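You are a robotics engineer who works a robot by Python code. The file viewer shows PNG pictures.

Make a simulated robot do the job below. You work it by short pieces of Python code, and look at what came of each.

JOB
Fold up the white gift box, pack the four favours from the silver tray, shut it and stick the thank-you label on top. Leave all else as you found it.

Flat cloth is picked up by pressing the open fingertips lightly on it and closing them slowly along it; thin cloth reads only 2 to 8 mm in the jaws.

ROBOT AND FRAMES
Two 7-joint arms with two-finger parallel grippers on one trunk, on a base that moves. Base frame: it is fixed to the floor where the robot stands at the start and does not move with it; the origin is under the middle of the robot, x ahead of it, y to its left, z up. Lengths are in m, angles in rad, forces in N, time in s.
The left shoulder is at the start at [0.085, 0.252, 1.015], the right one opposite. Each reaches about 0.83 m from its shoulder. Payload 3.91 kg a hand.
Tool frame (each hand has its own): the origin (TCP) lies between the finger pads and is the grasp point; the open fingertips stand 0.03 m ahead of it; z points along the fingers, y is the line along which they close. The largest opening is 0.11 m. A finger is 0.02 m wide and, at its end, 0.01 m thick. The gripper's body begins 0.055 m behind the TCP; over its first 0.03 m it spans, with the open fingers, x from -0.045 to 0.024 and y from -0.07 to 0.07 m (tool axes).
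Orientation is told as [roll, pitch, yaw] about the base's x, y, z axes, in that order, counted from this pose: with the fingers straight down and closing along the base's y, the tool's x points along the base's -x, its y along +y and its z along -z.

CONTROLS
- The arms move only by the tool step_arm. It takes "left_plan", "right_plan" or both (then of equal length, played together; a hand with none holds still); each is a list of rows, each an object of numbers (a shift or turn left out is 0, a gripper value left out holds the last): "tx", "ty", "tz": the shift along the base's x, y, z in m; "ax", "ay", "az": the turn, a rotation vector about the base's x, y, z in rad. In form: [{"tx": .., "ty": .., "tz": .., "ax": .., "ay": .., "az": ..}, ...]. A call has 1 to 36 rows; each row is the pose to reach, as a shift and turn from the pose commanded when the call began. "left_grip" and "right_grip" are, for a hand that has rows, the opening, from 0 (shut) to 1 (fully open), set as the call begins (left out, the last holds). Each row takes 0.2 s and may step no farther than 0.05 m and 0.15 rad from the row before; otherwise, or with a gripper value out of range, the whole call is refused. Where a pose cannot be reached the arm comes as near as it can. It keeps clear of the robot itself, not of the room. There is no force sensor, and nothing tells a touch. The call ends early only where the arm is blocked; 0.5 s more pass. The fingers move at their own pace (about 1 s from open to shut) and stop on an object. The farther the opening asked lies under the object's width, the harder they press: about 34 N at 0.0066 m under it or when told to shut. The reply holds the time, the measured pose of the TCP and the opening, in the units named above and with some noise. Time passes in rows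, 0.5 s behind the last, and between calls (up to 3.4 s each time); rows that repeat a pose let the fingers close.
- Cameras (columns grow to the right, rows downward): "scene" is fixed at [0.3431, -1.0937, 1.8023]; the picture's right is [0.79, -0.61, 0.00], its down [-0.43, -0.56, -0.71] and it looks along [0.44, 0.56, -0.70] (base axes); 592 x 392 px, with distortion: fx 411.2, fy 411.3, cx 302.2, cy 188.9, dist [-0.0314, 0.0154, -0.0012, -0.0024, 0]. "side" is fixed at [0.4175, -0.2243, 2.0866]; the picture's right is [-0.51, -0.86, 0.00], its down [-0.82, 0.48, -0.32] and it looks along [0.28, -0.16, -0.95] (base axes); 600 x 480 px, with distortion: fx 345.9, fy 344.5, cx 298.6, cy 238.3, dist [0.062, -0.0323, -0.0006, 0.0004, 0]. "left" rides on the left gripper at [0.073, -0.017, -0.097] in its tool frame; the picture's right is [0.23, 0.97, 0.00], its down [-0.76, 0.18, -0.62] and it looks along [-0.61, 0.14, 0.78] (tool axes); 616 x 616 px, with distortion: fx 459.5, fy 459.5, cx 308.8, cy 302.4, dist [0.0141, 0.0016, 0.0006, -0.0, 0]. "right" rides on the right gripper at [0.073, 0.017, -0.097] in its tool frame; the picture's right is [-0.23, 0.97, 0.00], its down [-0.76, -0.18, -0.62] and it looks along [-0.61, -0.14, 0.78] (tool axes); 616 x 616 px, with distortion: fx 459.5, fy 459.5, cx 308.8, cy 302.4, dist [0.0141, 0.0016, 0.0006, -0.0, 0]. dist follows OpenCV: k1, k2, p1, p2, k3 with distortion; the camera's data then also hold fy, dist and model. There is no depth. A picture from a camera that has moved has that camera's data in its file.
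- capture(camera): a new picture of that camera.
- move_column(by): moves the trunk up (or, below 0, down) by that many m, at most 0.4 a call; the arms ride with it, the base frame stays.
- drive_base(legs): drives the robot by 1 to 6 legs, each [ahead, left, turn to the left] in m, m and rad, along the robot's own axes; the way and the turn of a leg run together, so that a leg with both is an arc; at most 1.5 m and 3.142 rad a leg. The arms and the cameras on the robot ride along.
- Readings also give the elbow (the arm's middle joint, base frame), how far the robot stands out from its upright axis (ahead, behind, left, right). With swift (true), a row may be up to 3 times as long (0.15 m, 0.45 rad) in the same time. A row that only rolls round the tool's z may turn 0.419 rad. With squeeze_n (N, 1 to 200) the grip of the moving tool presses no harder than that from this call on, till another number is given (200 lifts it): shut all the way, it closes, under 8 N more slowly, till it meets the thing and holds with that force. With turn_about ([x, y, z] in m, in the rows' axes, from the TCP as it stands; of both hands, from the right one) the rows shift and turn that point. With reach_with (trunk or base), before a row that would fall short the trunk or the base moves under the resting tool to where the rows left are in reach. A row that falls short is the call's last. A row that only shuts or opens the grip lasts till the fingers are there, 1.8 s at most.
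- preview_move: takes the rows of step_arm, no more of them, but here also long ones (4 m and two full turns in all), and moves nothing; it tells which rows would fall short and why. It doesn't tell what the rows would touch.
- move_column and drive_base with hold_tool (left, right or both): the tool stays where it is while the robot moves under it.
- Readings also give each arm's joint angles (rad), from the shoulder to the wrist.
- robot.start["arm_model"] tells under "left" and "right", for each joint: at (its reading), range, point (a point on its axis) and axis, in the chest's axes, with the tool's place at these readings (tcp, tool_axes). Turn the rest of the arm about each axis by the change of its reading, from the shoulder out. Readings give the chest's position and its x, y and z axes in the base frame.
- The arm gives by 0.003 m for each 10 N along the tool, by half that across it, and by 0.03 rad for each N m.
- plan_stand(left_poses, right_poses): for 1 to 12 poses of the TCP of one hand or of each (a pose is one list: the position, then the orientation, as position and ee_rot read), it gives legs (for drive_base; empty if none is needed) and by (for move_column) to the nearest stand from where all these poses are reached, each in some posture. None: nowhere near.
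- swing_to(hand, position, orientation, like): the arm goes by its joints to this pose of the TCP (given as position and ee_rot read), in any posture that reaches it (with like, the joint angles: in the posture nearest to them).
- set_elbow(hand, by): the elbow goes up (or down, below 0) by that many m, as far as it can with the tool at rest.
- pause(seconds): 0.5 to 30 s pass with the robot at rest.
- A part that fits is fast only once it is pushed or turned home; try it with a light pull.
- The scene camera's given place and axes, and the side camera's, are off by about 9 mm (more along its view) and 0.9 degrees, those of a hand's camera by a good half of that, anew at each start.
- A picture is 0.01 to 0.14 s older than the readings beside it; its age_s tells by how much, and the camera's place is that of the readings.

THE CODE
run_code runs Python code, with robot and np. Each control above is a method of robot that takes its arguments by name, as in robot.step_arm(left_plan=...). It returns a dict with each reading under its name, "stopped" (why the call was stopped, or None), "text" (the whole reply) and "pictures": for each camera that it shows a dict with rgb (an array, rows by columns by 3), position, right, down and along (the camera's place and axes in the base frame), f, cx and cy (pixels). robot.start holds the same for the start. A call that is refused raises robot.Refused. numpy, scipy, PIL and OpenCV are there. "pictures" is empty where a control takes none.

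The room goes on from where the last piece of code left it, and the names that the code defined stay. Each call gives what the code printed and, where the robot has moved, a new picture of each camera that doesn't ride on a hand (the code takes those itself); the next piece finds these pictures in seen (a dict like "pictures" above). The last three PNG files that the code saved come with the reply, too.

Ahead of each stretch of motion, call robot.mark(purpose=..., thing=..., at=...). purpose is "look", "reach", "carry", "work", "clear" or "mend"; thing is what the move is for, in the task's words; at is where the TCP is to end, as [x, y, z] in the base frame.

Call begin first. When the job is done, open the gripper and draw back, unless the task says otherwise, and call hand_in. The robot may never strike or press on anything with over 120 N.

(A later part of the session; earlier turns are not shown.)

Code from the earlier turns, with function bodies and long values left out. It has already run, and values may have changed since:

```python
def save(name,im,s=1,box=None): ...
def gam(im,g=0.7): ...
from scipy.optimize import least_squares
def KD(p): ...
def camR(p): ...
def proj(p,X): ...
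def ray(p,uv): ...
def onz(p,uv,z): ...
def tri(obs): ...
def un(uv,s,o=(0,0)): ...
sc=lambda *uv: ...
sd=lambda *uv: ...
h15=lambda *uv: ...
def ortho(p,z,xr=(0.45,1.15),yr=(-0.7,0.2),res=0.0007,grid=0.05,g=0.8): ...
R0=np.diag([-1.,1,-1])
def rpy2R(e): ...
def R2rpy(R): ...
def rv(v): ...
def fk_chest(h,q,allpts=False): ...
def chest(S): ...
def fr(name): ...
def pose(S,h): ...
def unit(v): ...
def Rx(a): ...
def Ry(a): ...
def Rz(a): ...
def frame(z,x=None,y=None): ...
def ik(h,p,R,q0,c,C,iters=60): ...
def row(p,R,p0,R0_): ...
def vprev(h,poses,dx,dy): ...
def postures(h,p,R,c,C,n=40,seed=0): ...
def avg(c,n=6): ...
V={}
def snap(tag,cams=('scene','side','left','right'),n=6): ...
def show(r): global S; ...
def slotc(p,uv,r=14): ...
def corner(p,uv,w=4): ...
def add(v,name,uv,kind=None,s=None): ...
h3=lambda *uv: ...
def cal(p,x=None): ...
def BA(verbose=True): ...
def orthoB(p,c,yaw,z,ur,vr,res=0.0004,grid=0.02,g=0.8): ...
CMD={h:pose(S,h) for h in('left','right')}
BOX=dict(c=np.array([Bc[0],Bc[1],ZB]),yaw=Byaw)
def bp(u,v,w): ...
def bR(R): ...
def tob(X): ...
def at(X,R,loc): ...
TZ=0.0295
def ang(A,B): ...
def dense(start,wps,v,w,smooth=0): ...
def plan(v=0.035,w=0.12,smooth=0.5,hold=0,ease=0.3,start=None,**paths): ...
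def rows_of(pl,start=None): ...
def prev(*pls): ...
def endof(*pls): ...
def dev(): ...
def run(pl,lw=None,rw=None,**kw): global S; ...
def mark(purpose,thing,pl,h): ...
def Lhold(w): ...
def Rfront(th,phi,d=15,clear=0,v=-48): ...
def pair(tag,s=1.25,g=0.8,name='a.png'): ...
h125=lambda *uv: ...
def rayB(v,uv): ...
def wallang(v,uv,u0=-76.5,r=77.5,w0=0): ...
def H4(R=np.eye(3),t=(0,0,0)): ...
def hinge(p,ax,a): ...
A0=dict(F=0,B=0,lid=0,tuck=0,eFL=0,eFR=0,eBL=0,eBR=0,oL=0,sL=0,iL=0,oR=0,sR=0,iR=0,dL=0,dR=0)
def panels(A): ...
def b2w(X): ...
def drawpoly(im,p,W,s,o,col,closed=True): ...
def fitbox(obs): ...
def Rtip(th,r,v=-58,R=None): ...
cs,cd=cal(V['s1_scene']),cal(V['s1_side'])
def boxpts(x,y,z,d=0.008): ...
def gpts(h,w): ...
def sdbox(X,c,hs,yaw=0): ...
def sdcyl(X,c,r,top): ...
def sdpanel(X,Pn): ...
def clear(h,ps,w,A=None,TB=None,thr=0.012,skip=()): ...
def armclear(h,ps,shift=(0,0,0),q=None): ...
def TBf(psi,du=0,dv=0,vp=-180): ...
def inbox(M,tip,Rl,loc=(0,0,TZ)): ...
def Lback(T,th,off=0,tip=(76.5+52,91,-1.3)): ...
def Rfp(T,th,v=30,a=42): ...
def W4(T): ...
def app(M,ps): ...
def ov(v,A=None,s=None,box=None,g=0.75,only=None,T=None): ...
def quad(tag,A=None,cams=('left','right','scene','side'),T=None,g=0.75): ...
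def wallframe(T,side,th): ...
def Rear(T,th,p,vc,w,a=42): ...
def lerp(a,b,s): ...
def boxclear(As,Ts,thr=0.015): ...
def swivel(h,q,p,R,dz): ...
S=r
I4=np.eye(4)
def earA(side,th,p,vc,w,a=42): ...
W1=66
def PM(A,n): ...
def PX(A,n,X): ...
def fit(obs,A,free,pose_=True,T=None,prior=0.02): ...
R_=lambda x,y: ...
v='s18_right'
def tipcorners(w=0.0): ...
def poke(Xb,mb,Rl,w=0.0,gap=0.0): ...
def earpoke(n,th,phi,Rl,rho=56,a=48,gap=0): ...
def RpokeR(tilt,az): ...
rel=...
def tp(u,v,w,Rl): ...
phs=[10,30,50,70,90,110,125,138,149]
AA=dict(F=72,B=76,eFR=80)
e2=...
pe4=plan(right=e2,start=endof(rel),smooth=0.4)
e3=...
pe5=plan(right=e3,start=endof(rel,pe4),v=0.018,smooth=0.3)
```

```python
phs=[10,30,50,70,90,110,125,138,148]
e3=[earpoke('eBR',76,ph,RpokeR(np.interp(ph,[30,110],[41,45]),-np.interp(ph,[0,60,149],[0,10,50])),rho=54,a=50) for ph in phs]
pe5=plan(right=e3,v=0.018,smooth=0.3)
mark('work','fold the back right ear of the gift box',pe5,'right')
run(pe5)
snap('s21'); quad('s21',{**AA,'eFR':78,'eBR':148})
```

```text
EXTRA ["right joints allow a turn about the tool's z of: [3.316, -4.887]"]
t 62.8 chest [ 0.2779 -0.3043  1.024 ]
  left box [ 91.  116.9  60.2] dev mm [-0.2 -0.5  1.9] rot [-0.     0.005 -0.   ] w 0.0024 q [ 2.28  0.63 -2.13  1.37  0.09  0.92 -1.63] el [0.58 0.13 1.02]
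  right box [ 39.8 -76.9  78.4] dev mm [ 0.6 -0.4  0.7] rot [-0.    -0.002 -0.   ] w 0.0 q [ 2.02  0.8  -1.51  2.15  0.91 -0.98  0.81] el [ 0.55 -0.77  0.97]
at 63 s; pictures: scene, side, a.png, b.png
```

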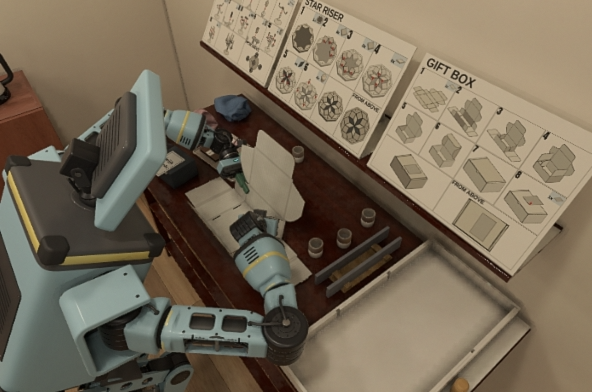

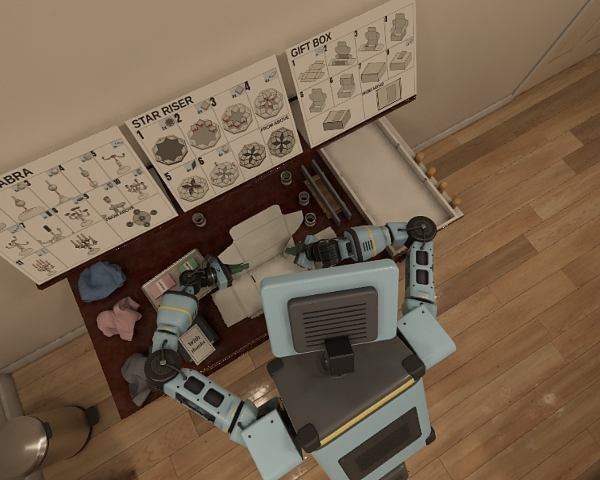

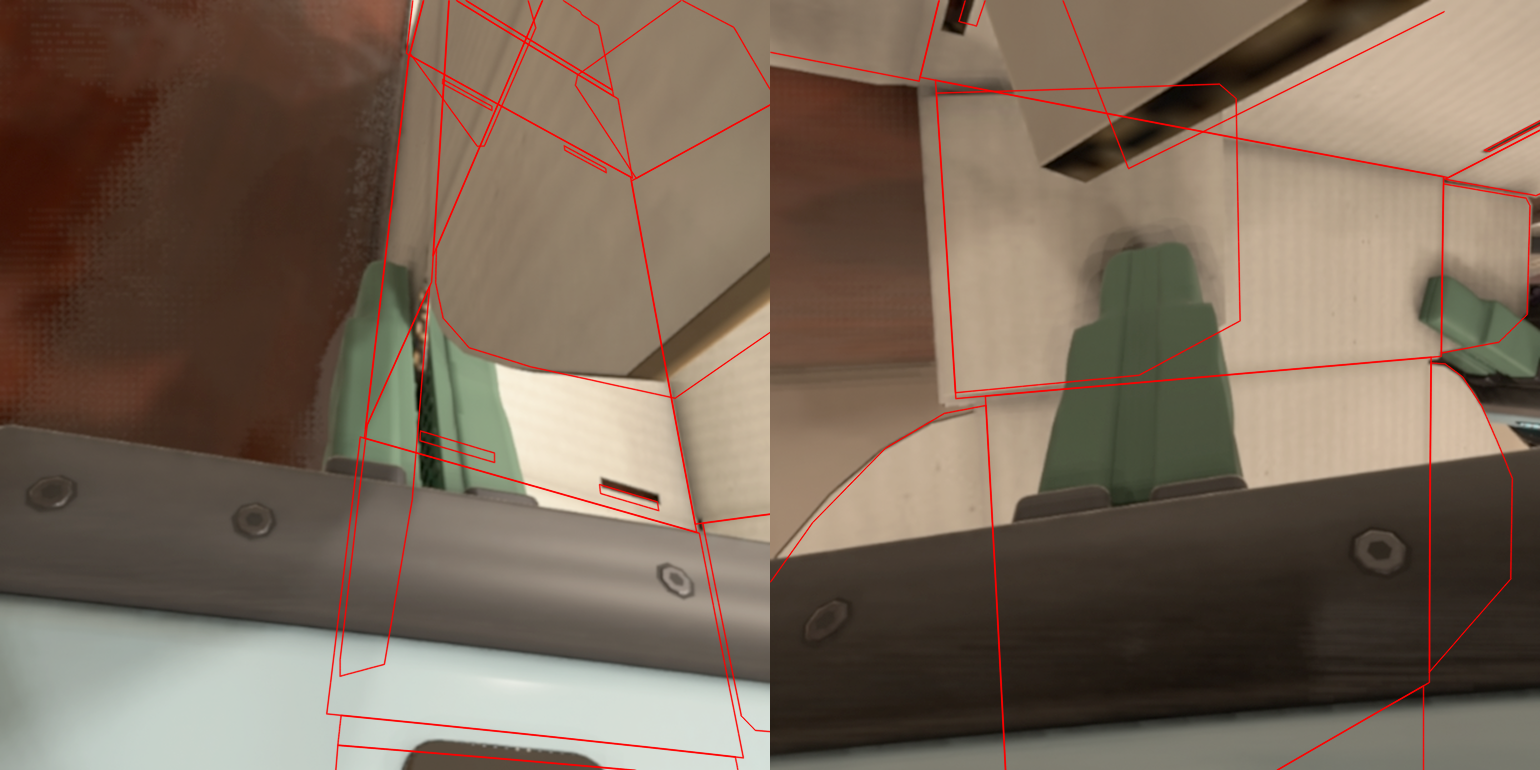

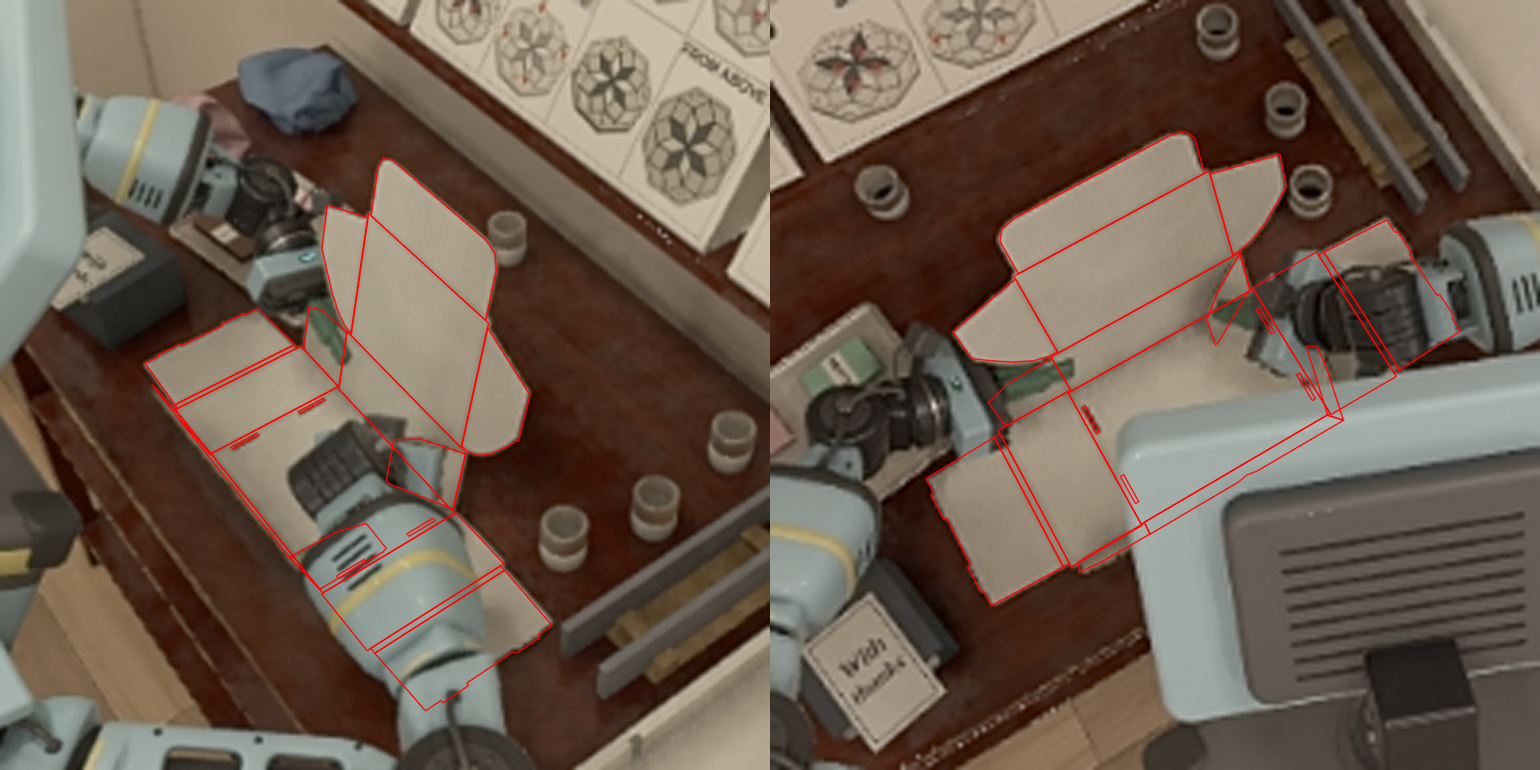

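```python
print(tri([(cs,(277,353)),(cd,(394,255))]),tri([(cs,(431,241)),(cd,(317,148))]))
LG=CMD['left']
def Lmove(T=I4,dth=0): return app(W4(T@hinge((76.5,0,0),(0,-1,0),dth)),LG)
TLift=H4(t=(0,0,20))@hinge((0,178,-2.3),(-1,0,0),5.3)
def sideA(n,g,a,b): return {'o'+n:g,'s'+n:a,'i'+n:b}
def farpts(h,w): return np.array([[x,-(w/2+y),-0.002] for x in(-.0095,.0095) for y in(0,.008)])
def sidepush(n,g,a,b,rho,Rl,w=0.11,u_near=-110,gap=0,edge=None):
    s=1 if n=='L' else -1; M=PM(sideA(n,g,a,b),'i'+n); m=-M[:3,2]
    if edge is None:
        X=(M@[0,s*(193+rho),-2.3,1])[:3]+m*gap; C=farpts(n,w)@Rl.T*1000; k=(C@m).argmin(); tip=X-C[k]
    else:
        X=(M@[0,s*270,-2.3,1])[:3]; xs=-np.sign(Rl[1,0]*s); tip=X-Rl@np.array([xs*(11+gap),-w/2*1000,-edge])
    tip[0]=u_near-(Rl@[0,w/2*1000,0])[0]
    return at(bp(*tip),bR(Rl),(0,0,TZ))
def RS(tilt,pitch): return Ry(-pitch)@Rx(tilt)@Rz(90)@R0
retr=[earpoke('eBR',76,ph,RpokeR(np.interp(ph,[60,149],[36,45]),-np.interp(ph,[60,149],[15,50])),rho=54,a=50) for ph in (130,110,90,70)]
ins0=tp(-55,-258,10,RS(30,0)); pre0=tp(-55,-298,22,RS(28,0))
pA=plan(right=[(*x,0.022) for x in retr]+[tp(0,-200,95,RS(32,0)),tp(-50,-292,85,RS(28,0))],smooth=0.4)
pA2=plan(right=[pre0],left=[Lmove(TLift,-3)],v=0.018,start=endof(pA))
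AA=dict(F=72,B=76,eFR=78,eBR=75)
clear('right',pA['right'][6:],0.11,AA,thr=0.02); clear('right',pA2['right']+[ins0],0.11,AA,TLift,thr=0.025)
armclear('left',pA2['left']); armclear('right',pA['right']+pA2['right']+[ins0])
prev(pA,pA2)
```

```text
(array([ 0.5463, -0.726 ,  0.7968]), [1.934955632174407, 1.2213726425609661]) (array([ 1.1177, -0.7299,  0.7871]), [4.177226081680119, 3.0408497494197637])
right close: 
right close: f--iR 6@4, cam-wtray 6@4, f--table 8@4, f+-table 8@4
left arm: {'disp': (25, 0), 'label': (37, 0)} maxerr 0.0001
    0 [ 2.28  0.64 -2.13  1.37  0.1   0.93 -1.63] el [0.58 0.13 1.02] wr [ 0.81 -0.02  0.89]
    1 [ 2.28  0.65 -2.11  1.36  0.11  0.95 -1.63] el [0.58 0.13 1.02] wr [ 0.82 -0.02  0.89]
    2 [ 2.27  0.65 -2.1   1.35  0.13  0.98 -1.62] el [0.57 0.13 1.02] wr [ 0.82 -0.01  0.89]
    3 [ 2.27  0.65 -2.09  1.34  0.14  1.   -1.62] el [0.57 0.13 1.02] wr [ 0.82 -0.01  0.9 ]
right arm: {} maxerr 0.0001
    0 [ 2.05  0.83 -1.52  2.15  1.01 -0.94  0.69] el [ 0.54 -0.78  0.98] wr [ 0.64 -0.49  0.98]
    3 [ 2.12  0.96 -1.55  2.07  1.47 -0.87  0.08] el [ 0.51 -0.81  1.  ] wr [ 0.67 -0.55  0.99]
    6 [ 2.16  1.05 -1.5   1.93  1.91 -1.12 -0.63] el [ 0.49 -0.83  1.01] wr [ 0.71 -0.61  1.03]
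    9 [ 2.19  1.24 -1.48  1.98  2.   -1.31 -0.86] el [ 0.43 -0.86  1.02] wr [ 0.68 -0.68  1.04]
    12 [ 2.16  1.36 -1.5   2.02  1.98 -1.33 -0.95] el [ 0.39 -0.88  1.01] wr [ 0.65 -0.71  1.03]
    16 [ 2.05  1.32 -1.58  2.07  1.89 -1.13 -0.93] el [ 0.41 -0.87  1.  ] wr [ 0.65 -0.68  0.96]
rows [12, 4] -> every row is in reach
at 63 s; pictures: scene, side
```

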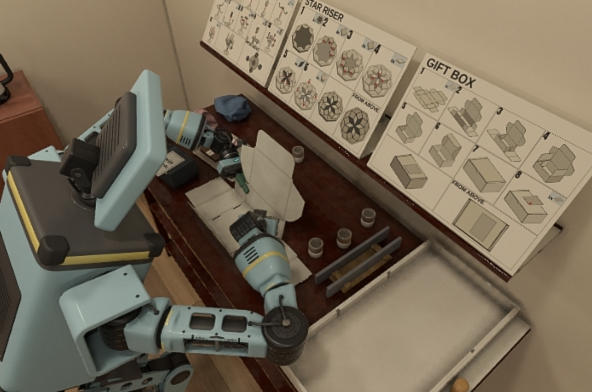

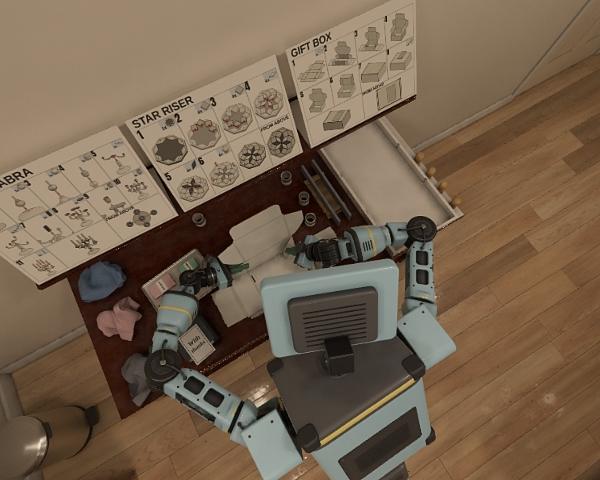

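```python
pA=plan(right=[(*x,0.022) for x in retr]+[tp(5,-175,80,RS(32,0))],smooth=0.4)
pA2=plan(right=[tp(-15,-215,112,RS(30,0)),tp(-52,-296,100,RS(28,0)),(*pre0,0.025)],left=[Lmove(TLift,-3)],start=endof(pA))
clear('right',pA2['right'],0.11,AA,TLift,thr=0.02)
mark('clear','back right ear of the gift box',pA,'right')
run(pA)
mark('reach','right side wall of the gift box',pA2,'right')
run(pA2,rw=0.11)
TL2=hinge((76.5,0,20),(0,-1,0),6)@TLift
snap('s22'); quad('s22',{**AA,'B':67},T=TL2)
```

```text
right close: 
EXTRA ["right joints allow a turn about the tool's z of: [3.84, -2.269]"]
t 65.0 chest [ 0.2757 -0.3033  1.0272]
  left box [ 90.9 116.8  60.2] dev mm [-0.3 -0.6  1.9] rot [-0.     0.001  0.002] w 0.0024 q [ 2.27  0.63 -2.13  1.36  0.09  0.92 -1.64] el [0.58 0.12 1.03]
  right box [   4.5 -191.2  105.5] dev mm [-0.5 -0.5  0.5] rot [ 0.003 -0.003  0.   ] w 0.0 q [ 2.11  1.03 -1.45  1.92  1.93 -1.21 -0.74] el [ 0.49 -0.83  1.01]
EXTRA ["left joints allow a turn about the tool's z of: [1.92, -4.887]", "right joints allow a turn about the tool's z of: [4.014, -1.92]"]
t 67.6 chest [ 0.276  -0.3032  1.0274]
  left box [ 93.9 124.2  82.7] dev mm [-0.3  1.2  0.3] rot [ 0.003 -0.     0.001] w 0.0024 q [ 2.26  0.65 -2.08  1.34  0.13  0.99 -1.61] el [0.57 0.13 1.02]
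  right box [ -55.4 -311.8   49.3] dev mm [-0.4  0.1  1.3] rot [ 0.004 -0.003  0.007] w 0.1096 q [ 1.98  1.38 -1.46  2.01  1.91 -1.23 -1.02] el [ 0.39 -0.87  1.01]
at 68 s; pictures: scene, side, a.png, b.png
```

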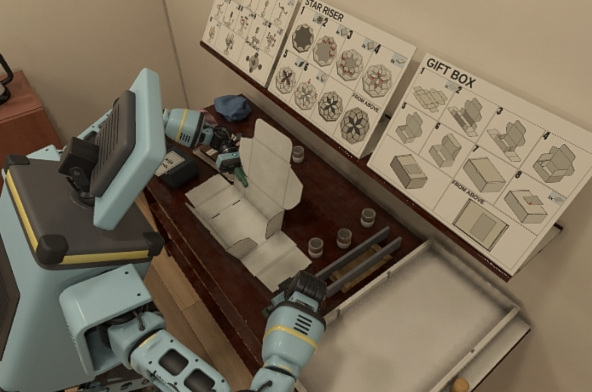

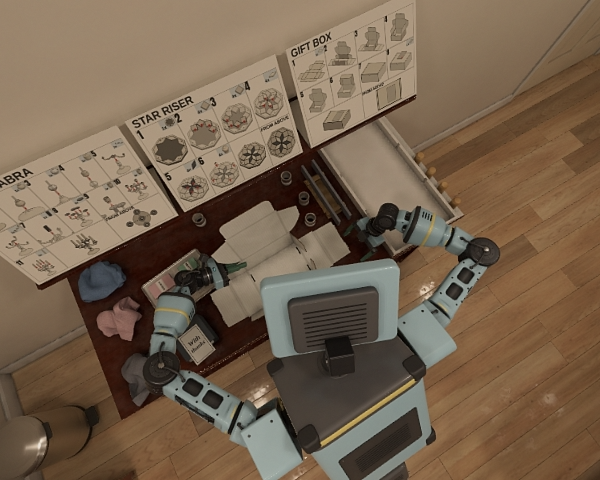

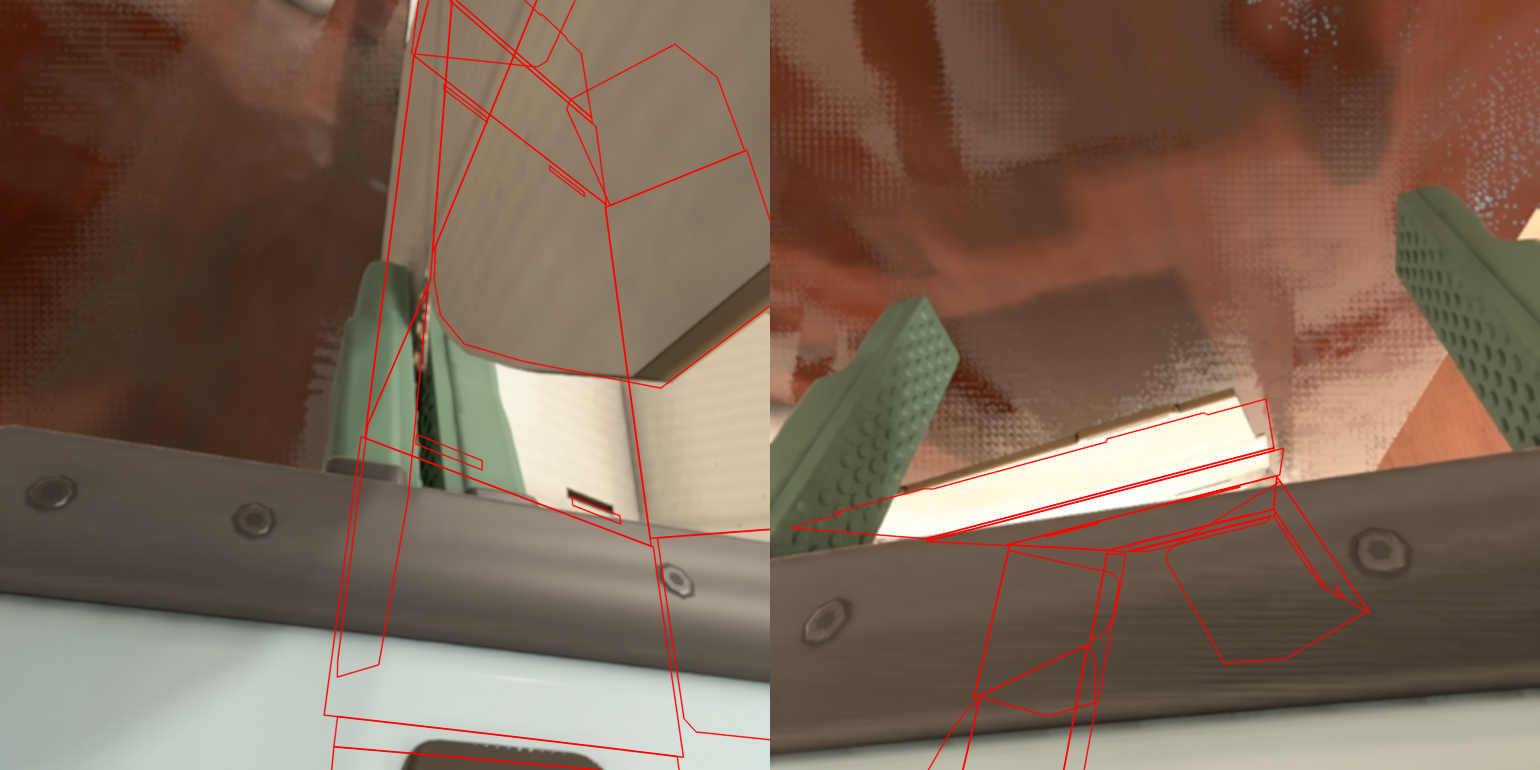

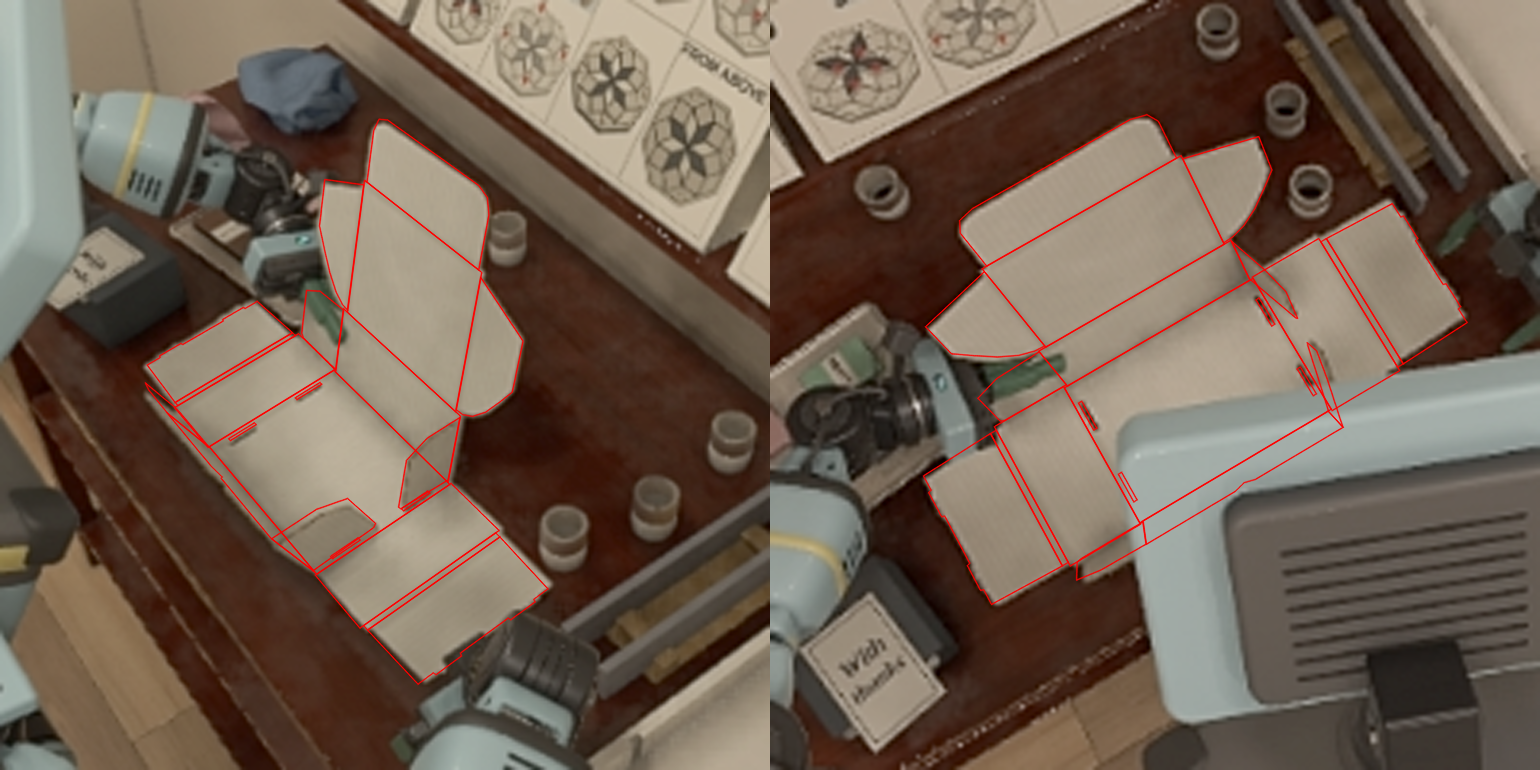

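```python
cfgB=[((15,7,7),dict(edge=35),RS(30,0),-110),((22,11,11),dict(edge=35),RS(30,2),-110),((30,15,15),dict(edge=35),RS(30,6),-110),
 ((45,14.5,12.7),{},RS(26,14),-110),((60,17,15),{},RS(18,22),-110),((73,20.5,17.5),{},RS(10,27),-110),((84,24,21),{},RS(4,27),-106)]
wB=[sidepush('R',*c,42,Rl,u_near=un_,**k) for c,k,Rl,un_ in cfgB]
ins0=tp(-55,-262,11,RS(30,0))
pI=plan(right=[ins0],v=0.016)
pB=plan(right=wB,v=0.016,smooth=0.4,start=endof(pI)); n=len(pB['right'])
def Lset(s):
    return Lmove(H4(t=(0,0,20*s))@hinge((0,178,-2.3),(-1,0,0),5.3*s),-3*s)
def ss(x): x=min(max(x,0),1); return x*x*(3-2*x)
pB['left']=[Lset(1-ss((i+1)/5)) if i<6 else Lmove(I4,12.5*ss((i-(n-7))/6)) for i in range(n)]
for p,R in wB: print(tob(p+R@[0,-0.055,TZ]).round(0),tob(p+R@[0,0.055,TZ]).round(0))
clear('right',wB,0.11,[{**AA,'B':76 if i<5 else 88.5,**sideA('R',*c[0])} for i,c in enumerate(cfgB)],thr=0.015)
armclear('left',pB['left'][-1:]); armclear('right',pB['right'])
prev(pI,pB)
```

```text
[   0. -250.   22.] [-110. -250.   22.]
[  -0. -235.   49.] [-110. -235.   45.]
[  -1. -213.   74.] [-110. -213.   62.]
[  -3. -190.   92.] [-110. -190.   66.]
[  -8. -158.  111.] [-110. -158.   70.]
[ -12. -127.  118.] [-110. -127.   68.]
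[ -8. -99. 115.] [-106.  -99.   66.]
right close: f--iR 1@6, f+-eFR 8@6, f+-F 8@6
left arm: {'disp': (21, 0), 'label': (28, 0)} maxerr 0.0000
    0 [ 2.27  0.71 -2.09  1.51  0.02  0.75 -1.81] el [0.56 0.15 1.02] wr [ 0.78 -0.02  0.89]
right arm: {} maxerr 0.0002
    0 [ 1.97  1.31 -1.47  2.06  1.88 -1.16 -0.91] el [ 0.41 -0.87  0.99] wr [ 0.65 -0.68  0.97]
    2 [ 2.    1.3  -1.45  2.1   1.87 -1.17 -0.85] el [ 0.41 -0.87  1.  ] wr [ 0.65 -0.67  0.99]
    5 [ 2.06  1.27 -1.42  2.21  1.79 -1.15 -0.71] el [ 0.42 -0.86  1.  ] wr [ 0.63 -0.63  1.02]
    8 [ 2.15  1.13 -1.43  2.41  1.43 -1.22 -0.32] el [ 0.46 -0.84  1.02] wr [ 0.58 -0.56  1.04]
    11 [ 2.22  0.87 -1.48  2.48  1.22 -1.46  0.01] el [ 0.53 -0.79  1.03] wr [ 0.55 -0.48  1.05]
    14 [ 2.25  0.67 -1.52  2.41  1.21 -1.6   0.14] el [ 0.57 -0.74  1.04] wr [ 0.55 -0.43  1.05]
rows [3, 15] -> every row is in reach
at 68 s; pictures: scene, side
```

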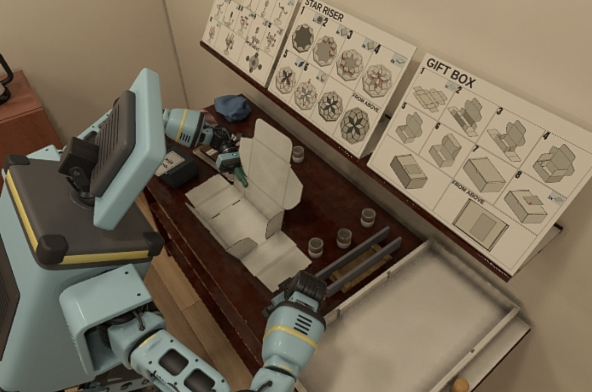

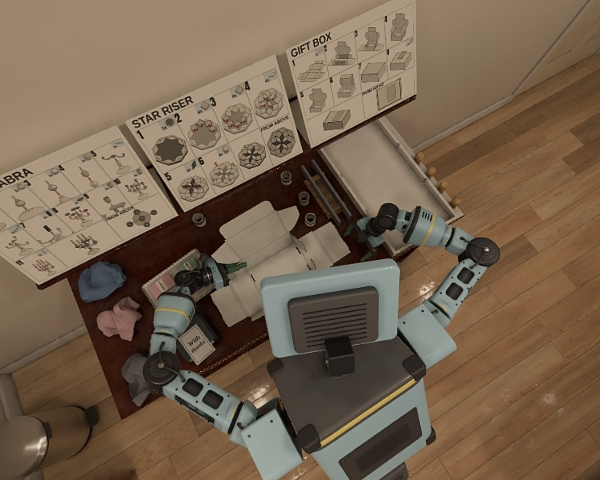

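```python
pl={'right':pI['right']+pB['right'],'left':[CMD['left']]*len(pI['right'])+pB['left']}
mark('work','raise the right side wall of the gift box',pl,'right')
run(pl)
A23={**AA,'B':88.5,'eFR':84,'eBR':84,**sideA('R',84,24,21)}
snap('s23'); quad('s23',A23)
```

```text
EXTRA ["left joints allow a turn about the tool's z of: [1.745, -5.236]", "right joints allow a turn about the tool's z of: [2.967, -3.316]"]
t 71.7 chest [ 0.2781 -0.3032  1.0245]
  left box [ 79.5 117.2  60.9] dev mm [ 1.2 -0.2  0.8] rot [-0.001  0.009 -0.004] w 0.0024 q [ 2.29  0.71 -2.11  1.51  0.04  0.76 -1.81] el [0.56 0.15 1.03]
  right box [ -71.6 -103.8  119.3] dev mm [-1.2 -2.4  2.6] rot [-0.003 -0.007 -0.003] w 0.1099 q [ 2.33  0.67 -1.57  2.41  1.23 -1.56  0.17] el [ 0.57 -0.74  1.05]
at 72 s; pictures: scene, side, a.png, b.png
```

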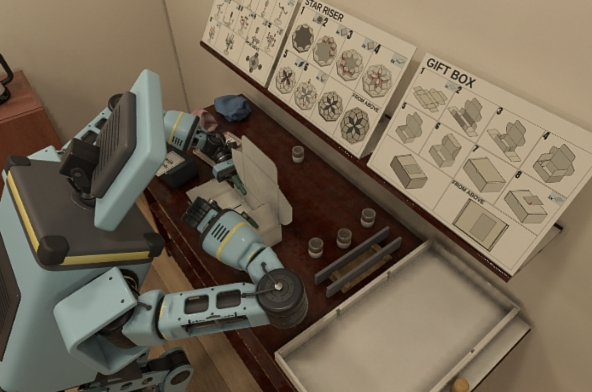

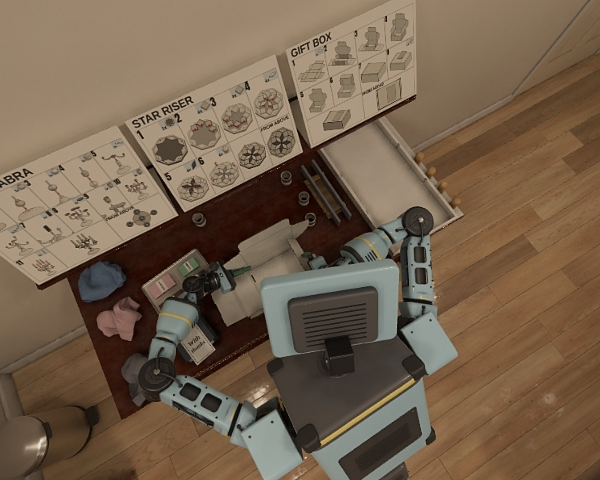

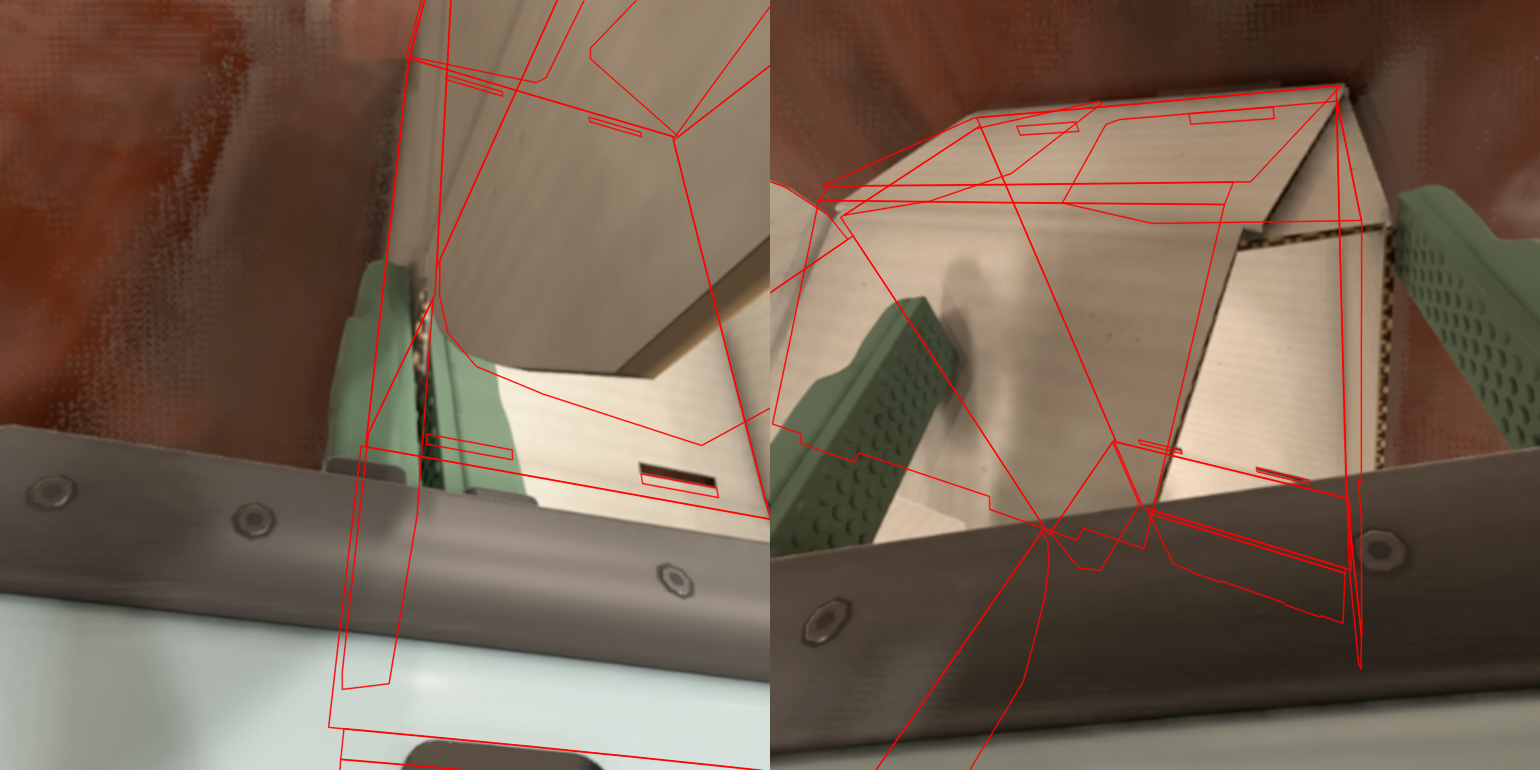

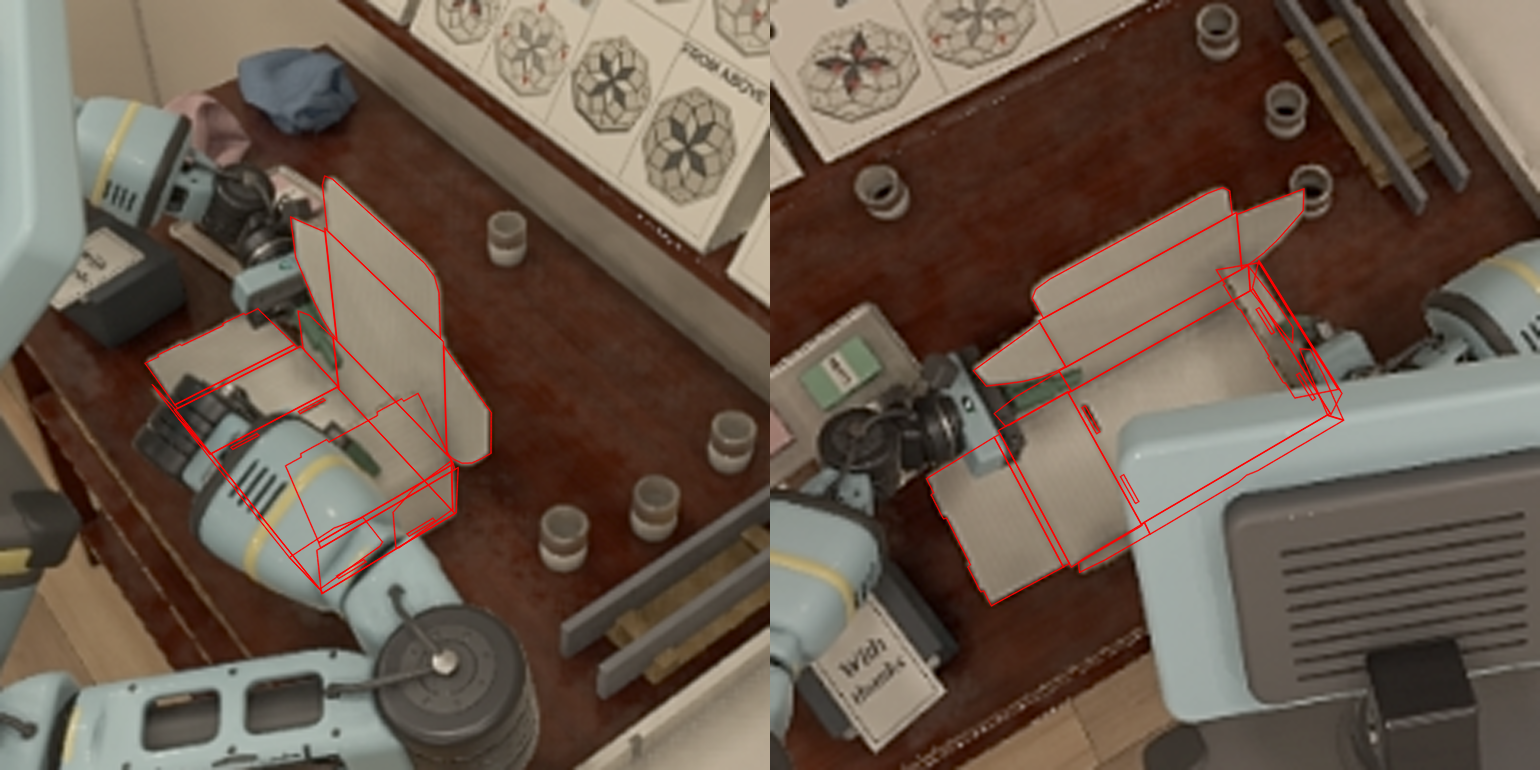

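```python
v='s23_right'
save('a.png',ov(v,None,3.5,(330,40,616,400)))
A23=fit([(v,R_(1262,237),'oR',(-78,-186.5,-1.15)),(v,R_(1338,100),'oR',(-78,-112,-1.15),(-78,-186,-1.15)),(v,R_(1388,226),'F',(-154,-105,-1.15)),(v,R_(1381,465),'F',(-154,-105,-1.15),(-154,0,-1.15)),
 (v,R_(1236,256),'iR',(-74,-193,-1.15),(-71,-269,-1.15)),(v,R_(1159,497),'iR',(-74,-193,-1.15),(-71,-269,-1.15)),(v,R_(965,522),'iR',(-26.5,-269,-2.3)),(v,R_(900,496),'iR',(-26,-269,-2.3),(26,-269,-2.3)),
 (v,R_(1285,482),'base',(-40.5,101.8,0)),('s23_left',slotc(V['s23_left'],h125(678,475),50),'base',(-40.5,101.8,0)),(v,R_(1150,92),'oR',(-78,-108.5,-2.3),(78,-108.5,-2.3))],A23,['F','oR','sR','iR'],prior=0.05)
save('b.png',ov(v,A23,2.2))
```

```text
pose d [-1.4 -0.9 -0.4] {'F': 70.4, 'B': 88.5, 'eFR': 84, 'eBR': 84, 'oR': 94.3, 'sR': -1.3, 'iR': 24.5} res [ 0.9 -0.9 -0.2  0.2 -1.5 -0.7  0.2 -0.2  0.1  0.7  0.8 -1.3 -4.2  1.   3.6  0.3]
at 72 s; pictures: a.png, b.png
```

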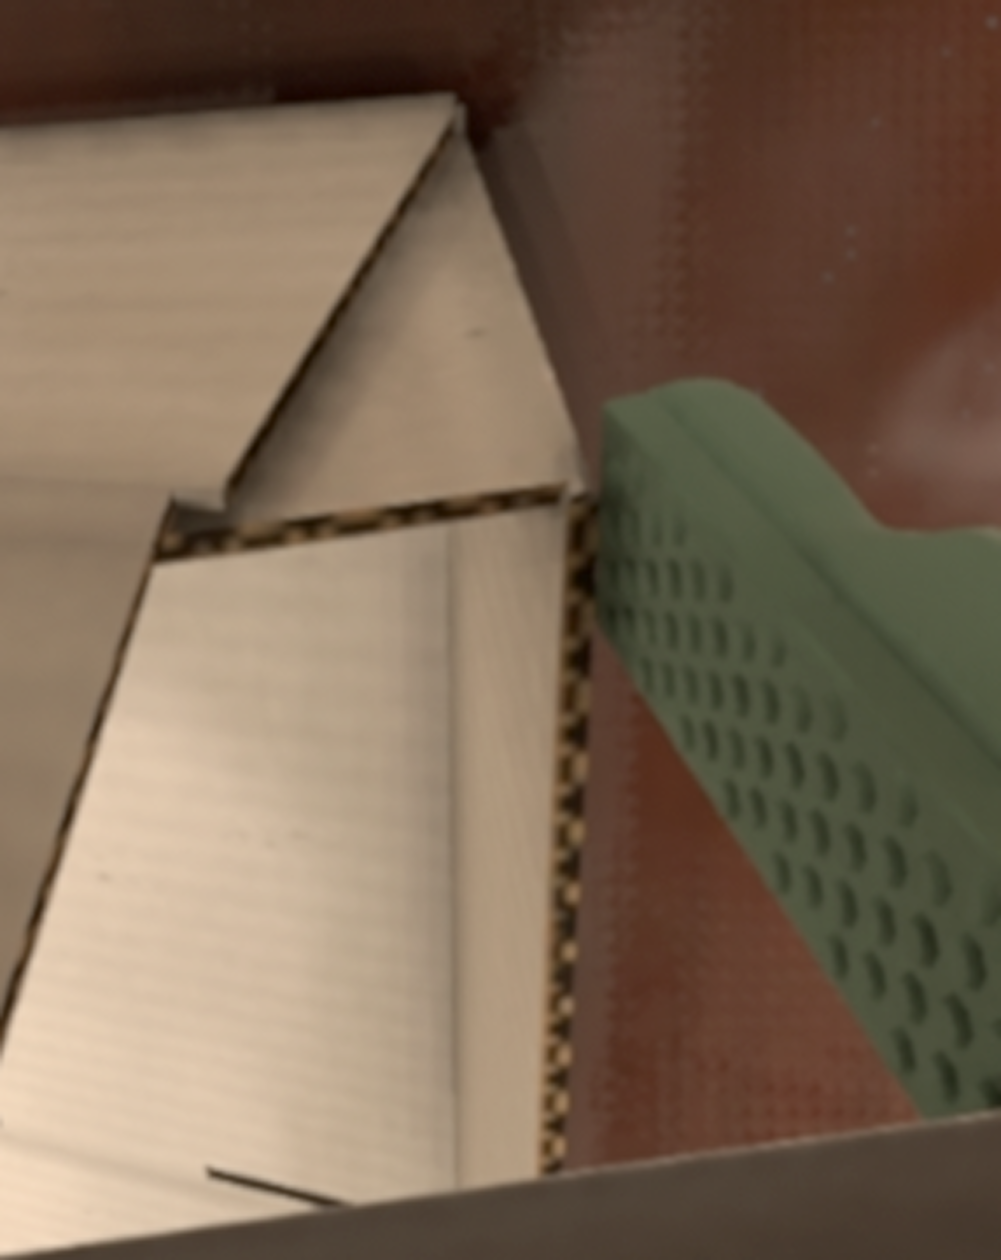

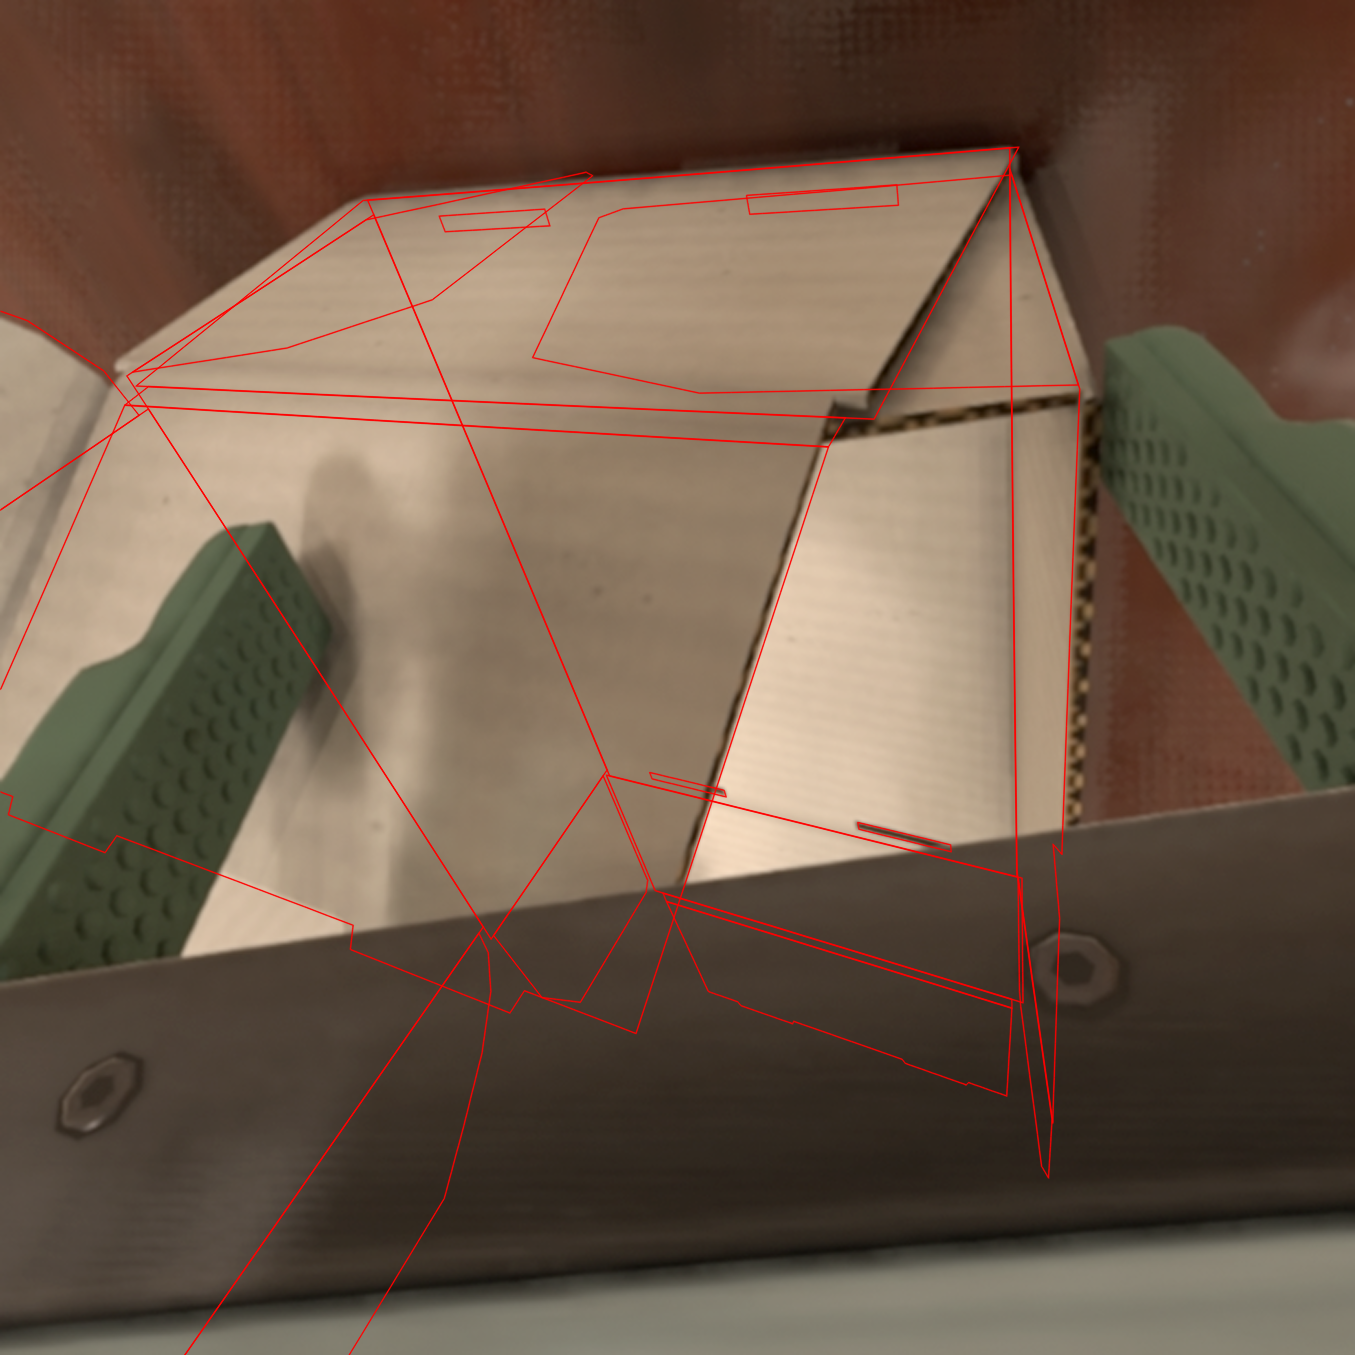

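```python
A23=fit([(v,R_(1262,231),'oR',(-78,-186.5,-2.3)),(v,R_(1343,85),'oR',(-78,-108.5,-2.3)),(v,R_(1388,226),'F',(-154,-105,-1.15)),(v,R_(1381,465),'F',(-154,-105,-1.15),(-154,0,-1.15)),
 (v,R_(1236,256),'iR',(-74,-193,-1.15),(-71,-269,-1.15)),(v,R_(1159,497),'iR',(-74,-193,-1.15),(-71,-269,-1.15)),(v,R_(900,496),'iR',(-26,-269,-2.3),(26,-269,-2.3)),
 (v,R_(1285,482),'base',(-40.5,101.8,0)),(v,R_(980,111),'oR',(-78,-108.5,-2.3),(78,-108.5,-2.3)),(v,R_(1344,330),'base',(-76.5,-100,0),(-76.5,100,0))],A23,['F','oR','sR','iR'],prior=0.05)
cfgC=[((91,15,18),40,RS(3,28),-98),((90.5,22,26),41,RS(1,26),-85),((90,31,34),42,RS(0,21),-81.5),((90,45,45),44,RS(0,13),-81),((90,53,53),45,RS(0,8),-81)]
wC=[sidepush('R',*c,rho,Rl,u_near=un_) for c,rho,Rl,un_ in cfgC]
p,R=pose(S,'right'); print(tob(p+R@[0,-0.055,TZ]).round(0),tob(p+R@[0,0.055,TZ]).round(0))
for p,R in wC: print(tob(p+R@[0,-0.055,TZ]).round(0),tob(p+R@[0,0.055,TZ]).round(0))
pC=plan(right=wC,v=0.008,w=0.05,smooth=0.4); prev(pC)
```

```text
pose d [0.  3.2 0.5] {'F': 69.6, 'B': 88.5, 'eFR': 84, 'eBR': 84, 'oR': 92.7, 'sR': -2.1, 'iR': 29.4} res [-0.2 -0.1  0.7 -0.3  0.2  0.6 -0.2 -0.6  0.3  0.8 -0.1 -2.3  1.7  0.3]
[  -8. -104.  118.] [-106. -104.   68.]
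[ -1. -94. 116.] [-98. -94.  65.]
[ 14. -86. 111.] [-85. -86.  63.]
[ 21. -78. 102.] [-81. -78.  62.]
[ 26. -50.  83.] [-81. -50.  58.]
[ 28. -50.  70.] [-81. -50.  54.]
rows [12] -> every row is in reach
at 72 s; pictures: scene, side
```

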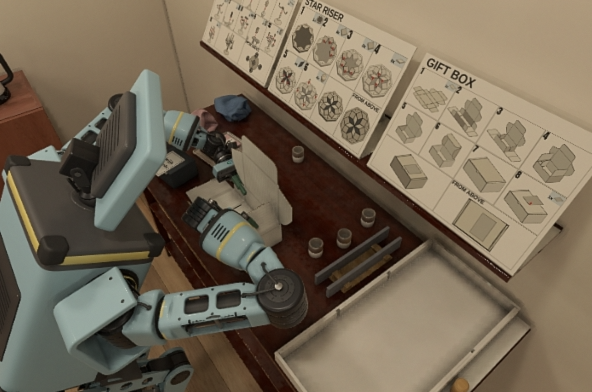

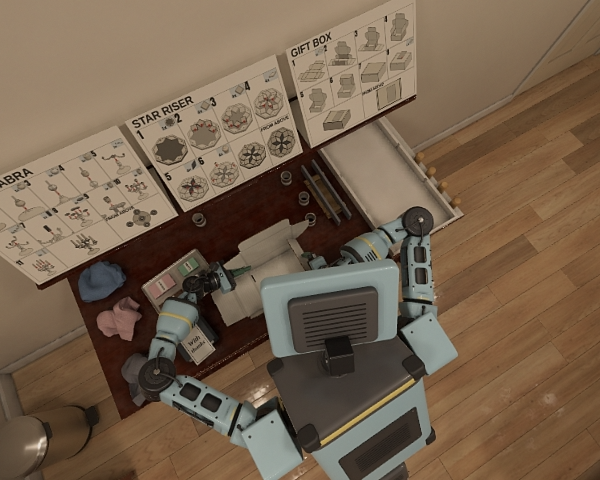

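```python
cfgC=[((91,15,18),40,RS(3,28),-98),((90.5,22,26),41,RS(1,26),-85),((90,31,34),44,RS(0,21),-81.5),((90,45.5,45),35,RS(0,13),-81),((90,53,53),40,RS(0,8),-81)]
wC=[sidepush('R',*c,rho,Rl,u_near=un_) for c,rho,Rl,un_ in cfgC]
pC=plan(right=wC,v=0.008,w=0.05,smooth=0.4)
mark('work','roll the right inner wall of the gift box over the ears',pC,'right')
run(pC)
A24={**A23,'F':88,'eFR':90,'eBR':90,**sideA('R',90,53,53)}
snap('s24'); quad('s24',A24); save('c.png',ov('s24_right',None,2))
```

```text
EXTRA ["right joints allow a turn about the tool's z of: [2.967, -2.967]"]
t 74.3 chest [ 0.2774 -0.3037  1.022 ]
  left box [ 81.  114.9  61. ] dev mm [ 1.2 -0.2  0.9] rot [ 0.008  0.001 -0.003] w 0.0024 q [ 2.3   0.71 -2.11  1.52  0.04  0.75 -1.8 ] el [0.56 0.15 1.03]
  right box [-32.1 -55.5  94.4] dev mm [-1.4 -0.8  1.7] rot [ 0.003 -0.007  0.003] w 0.1095 q [ 2.28  0.46 -1.57  2.    1.52 -1.57 -0.04] el [ 0.6  -0.67  1.04]
at 75 s; pictures: scene, side, a.png, b.png, c.png
```

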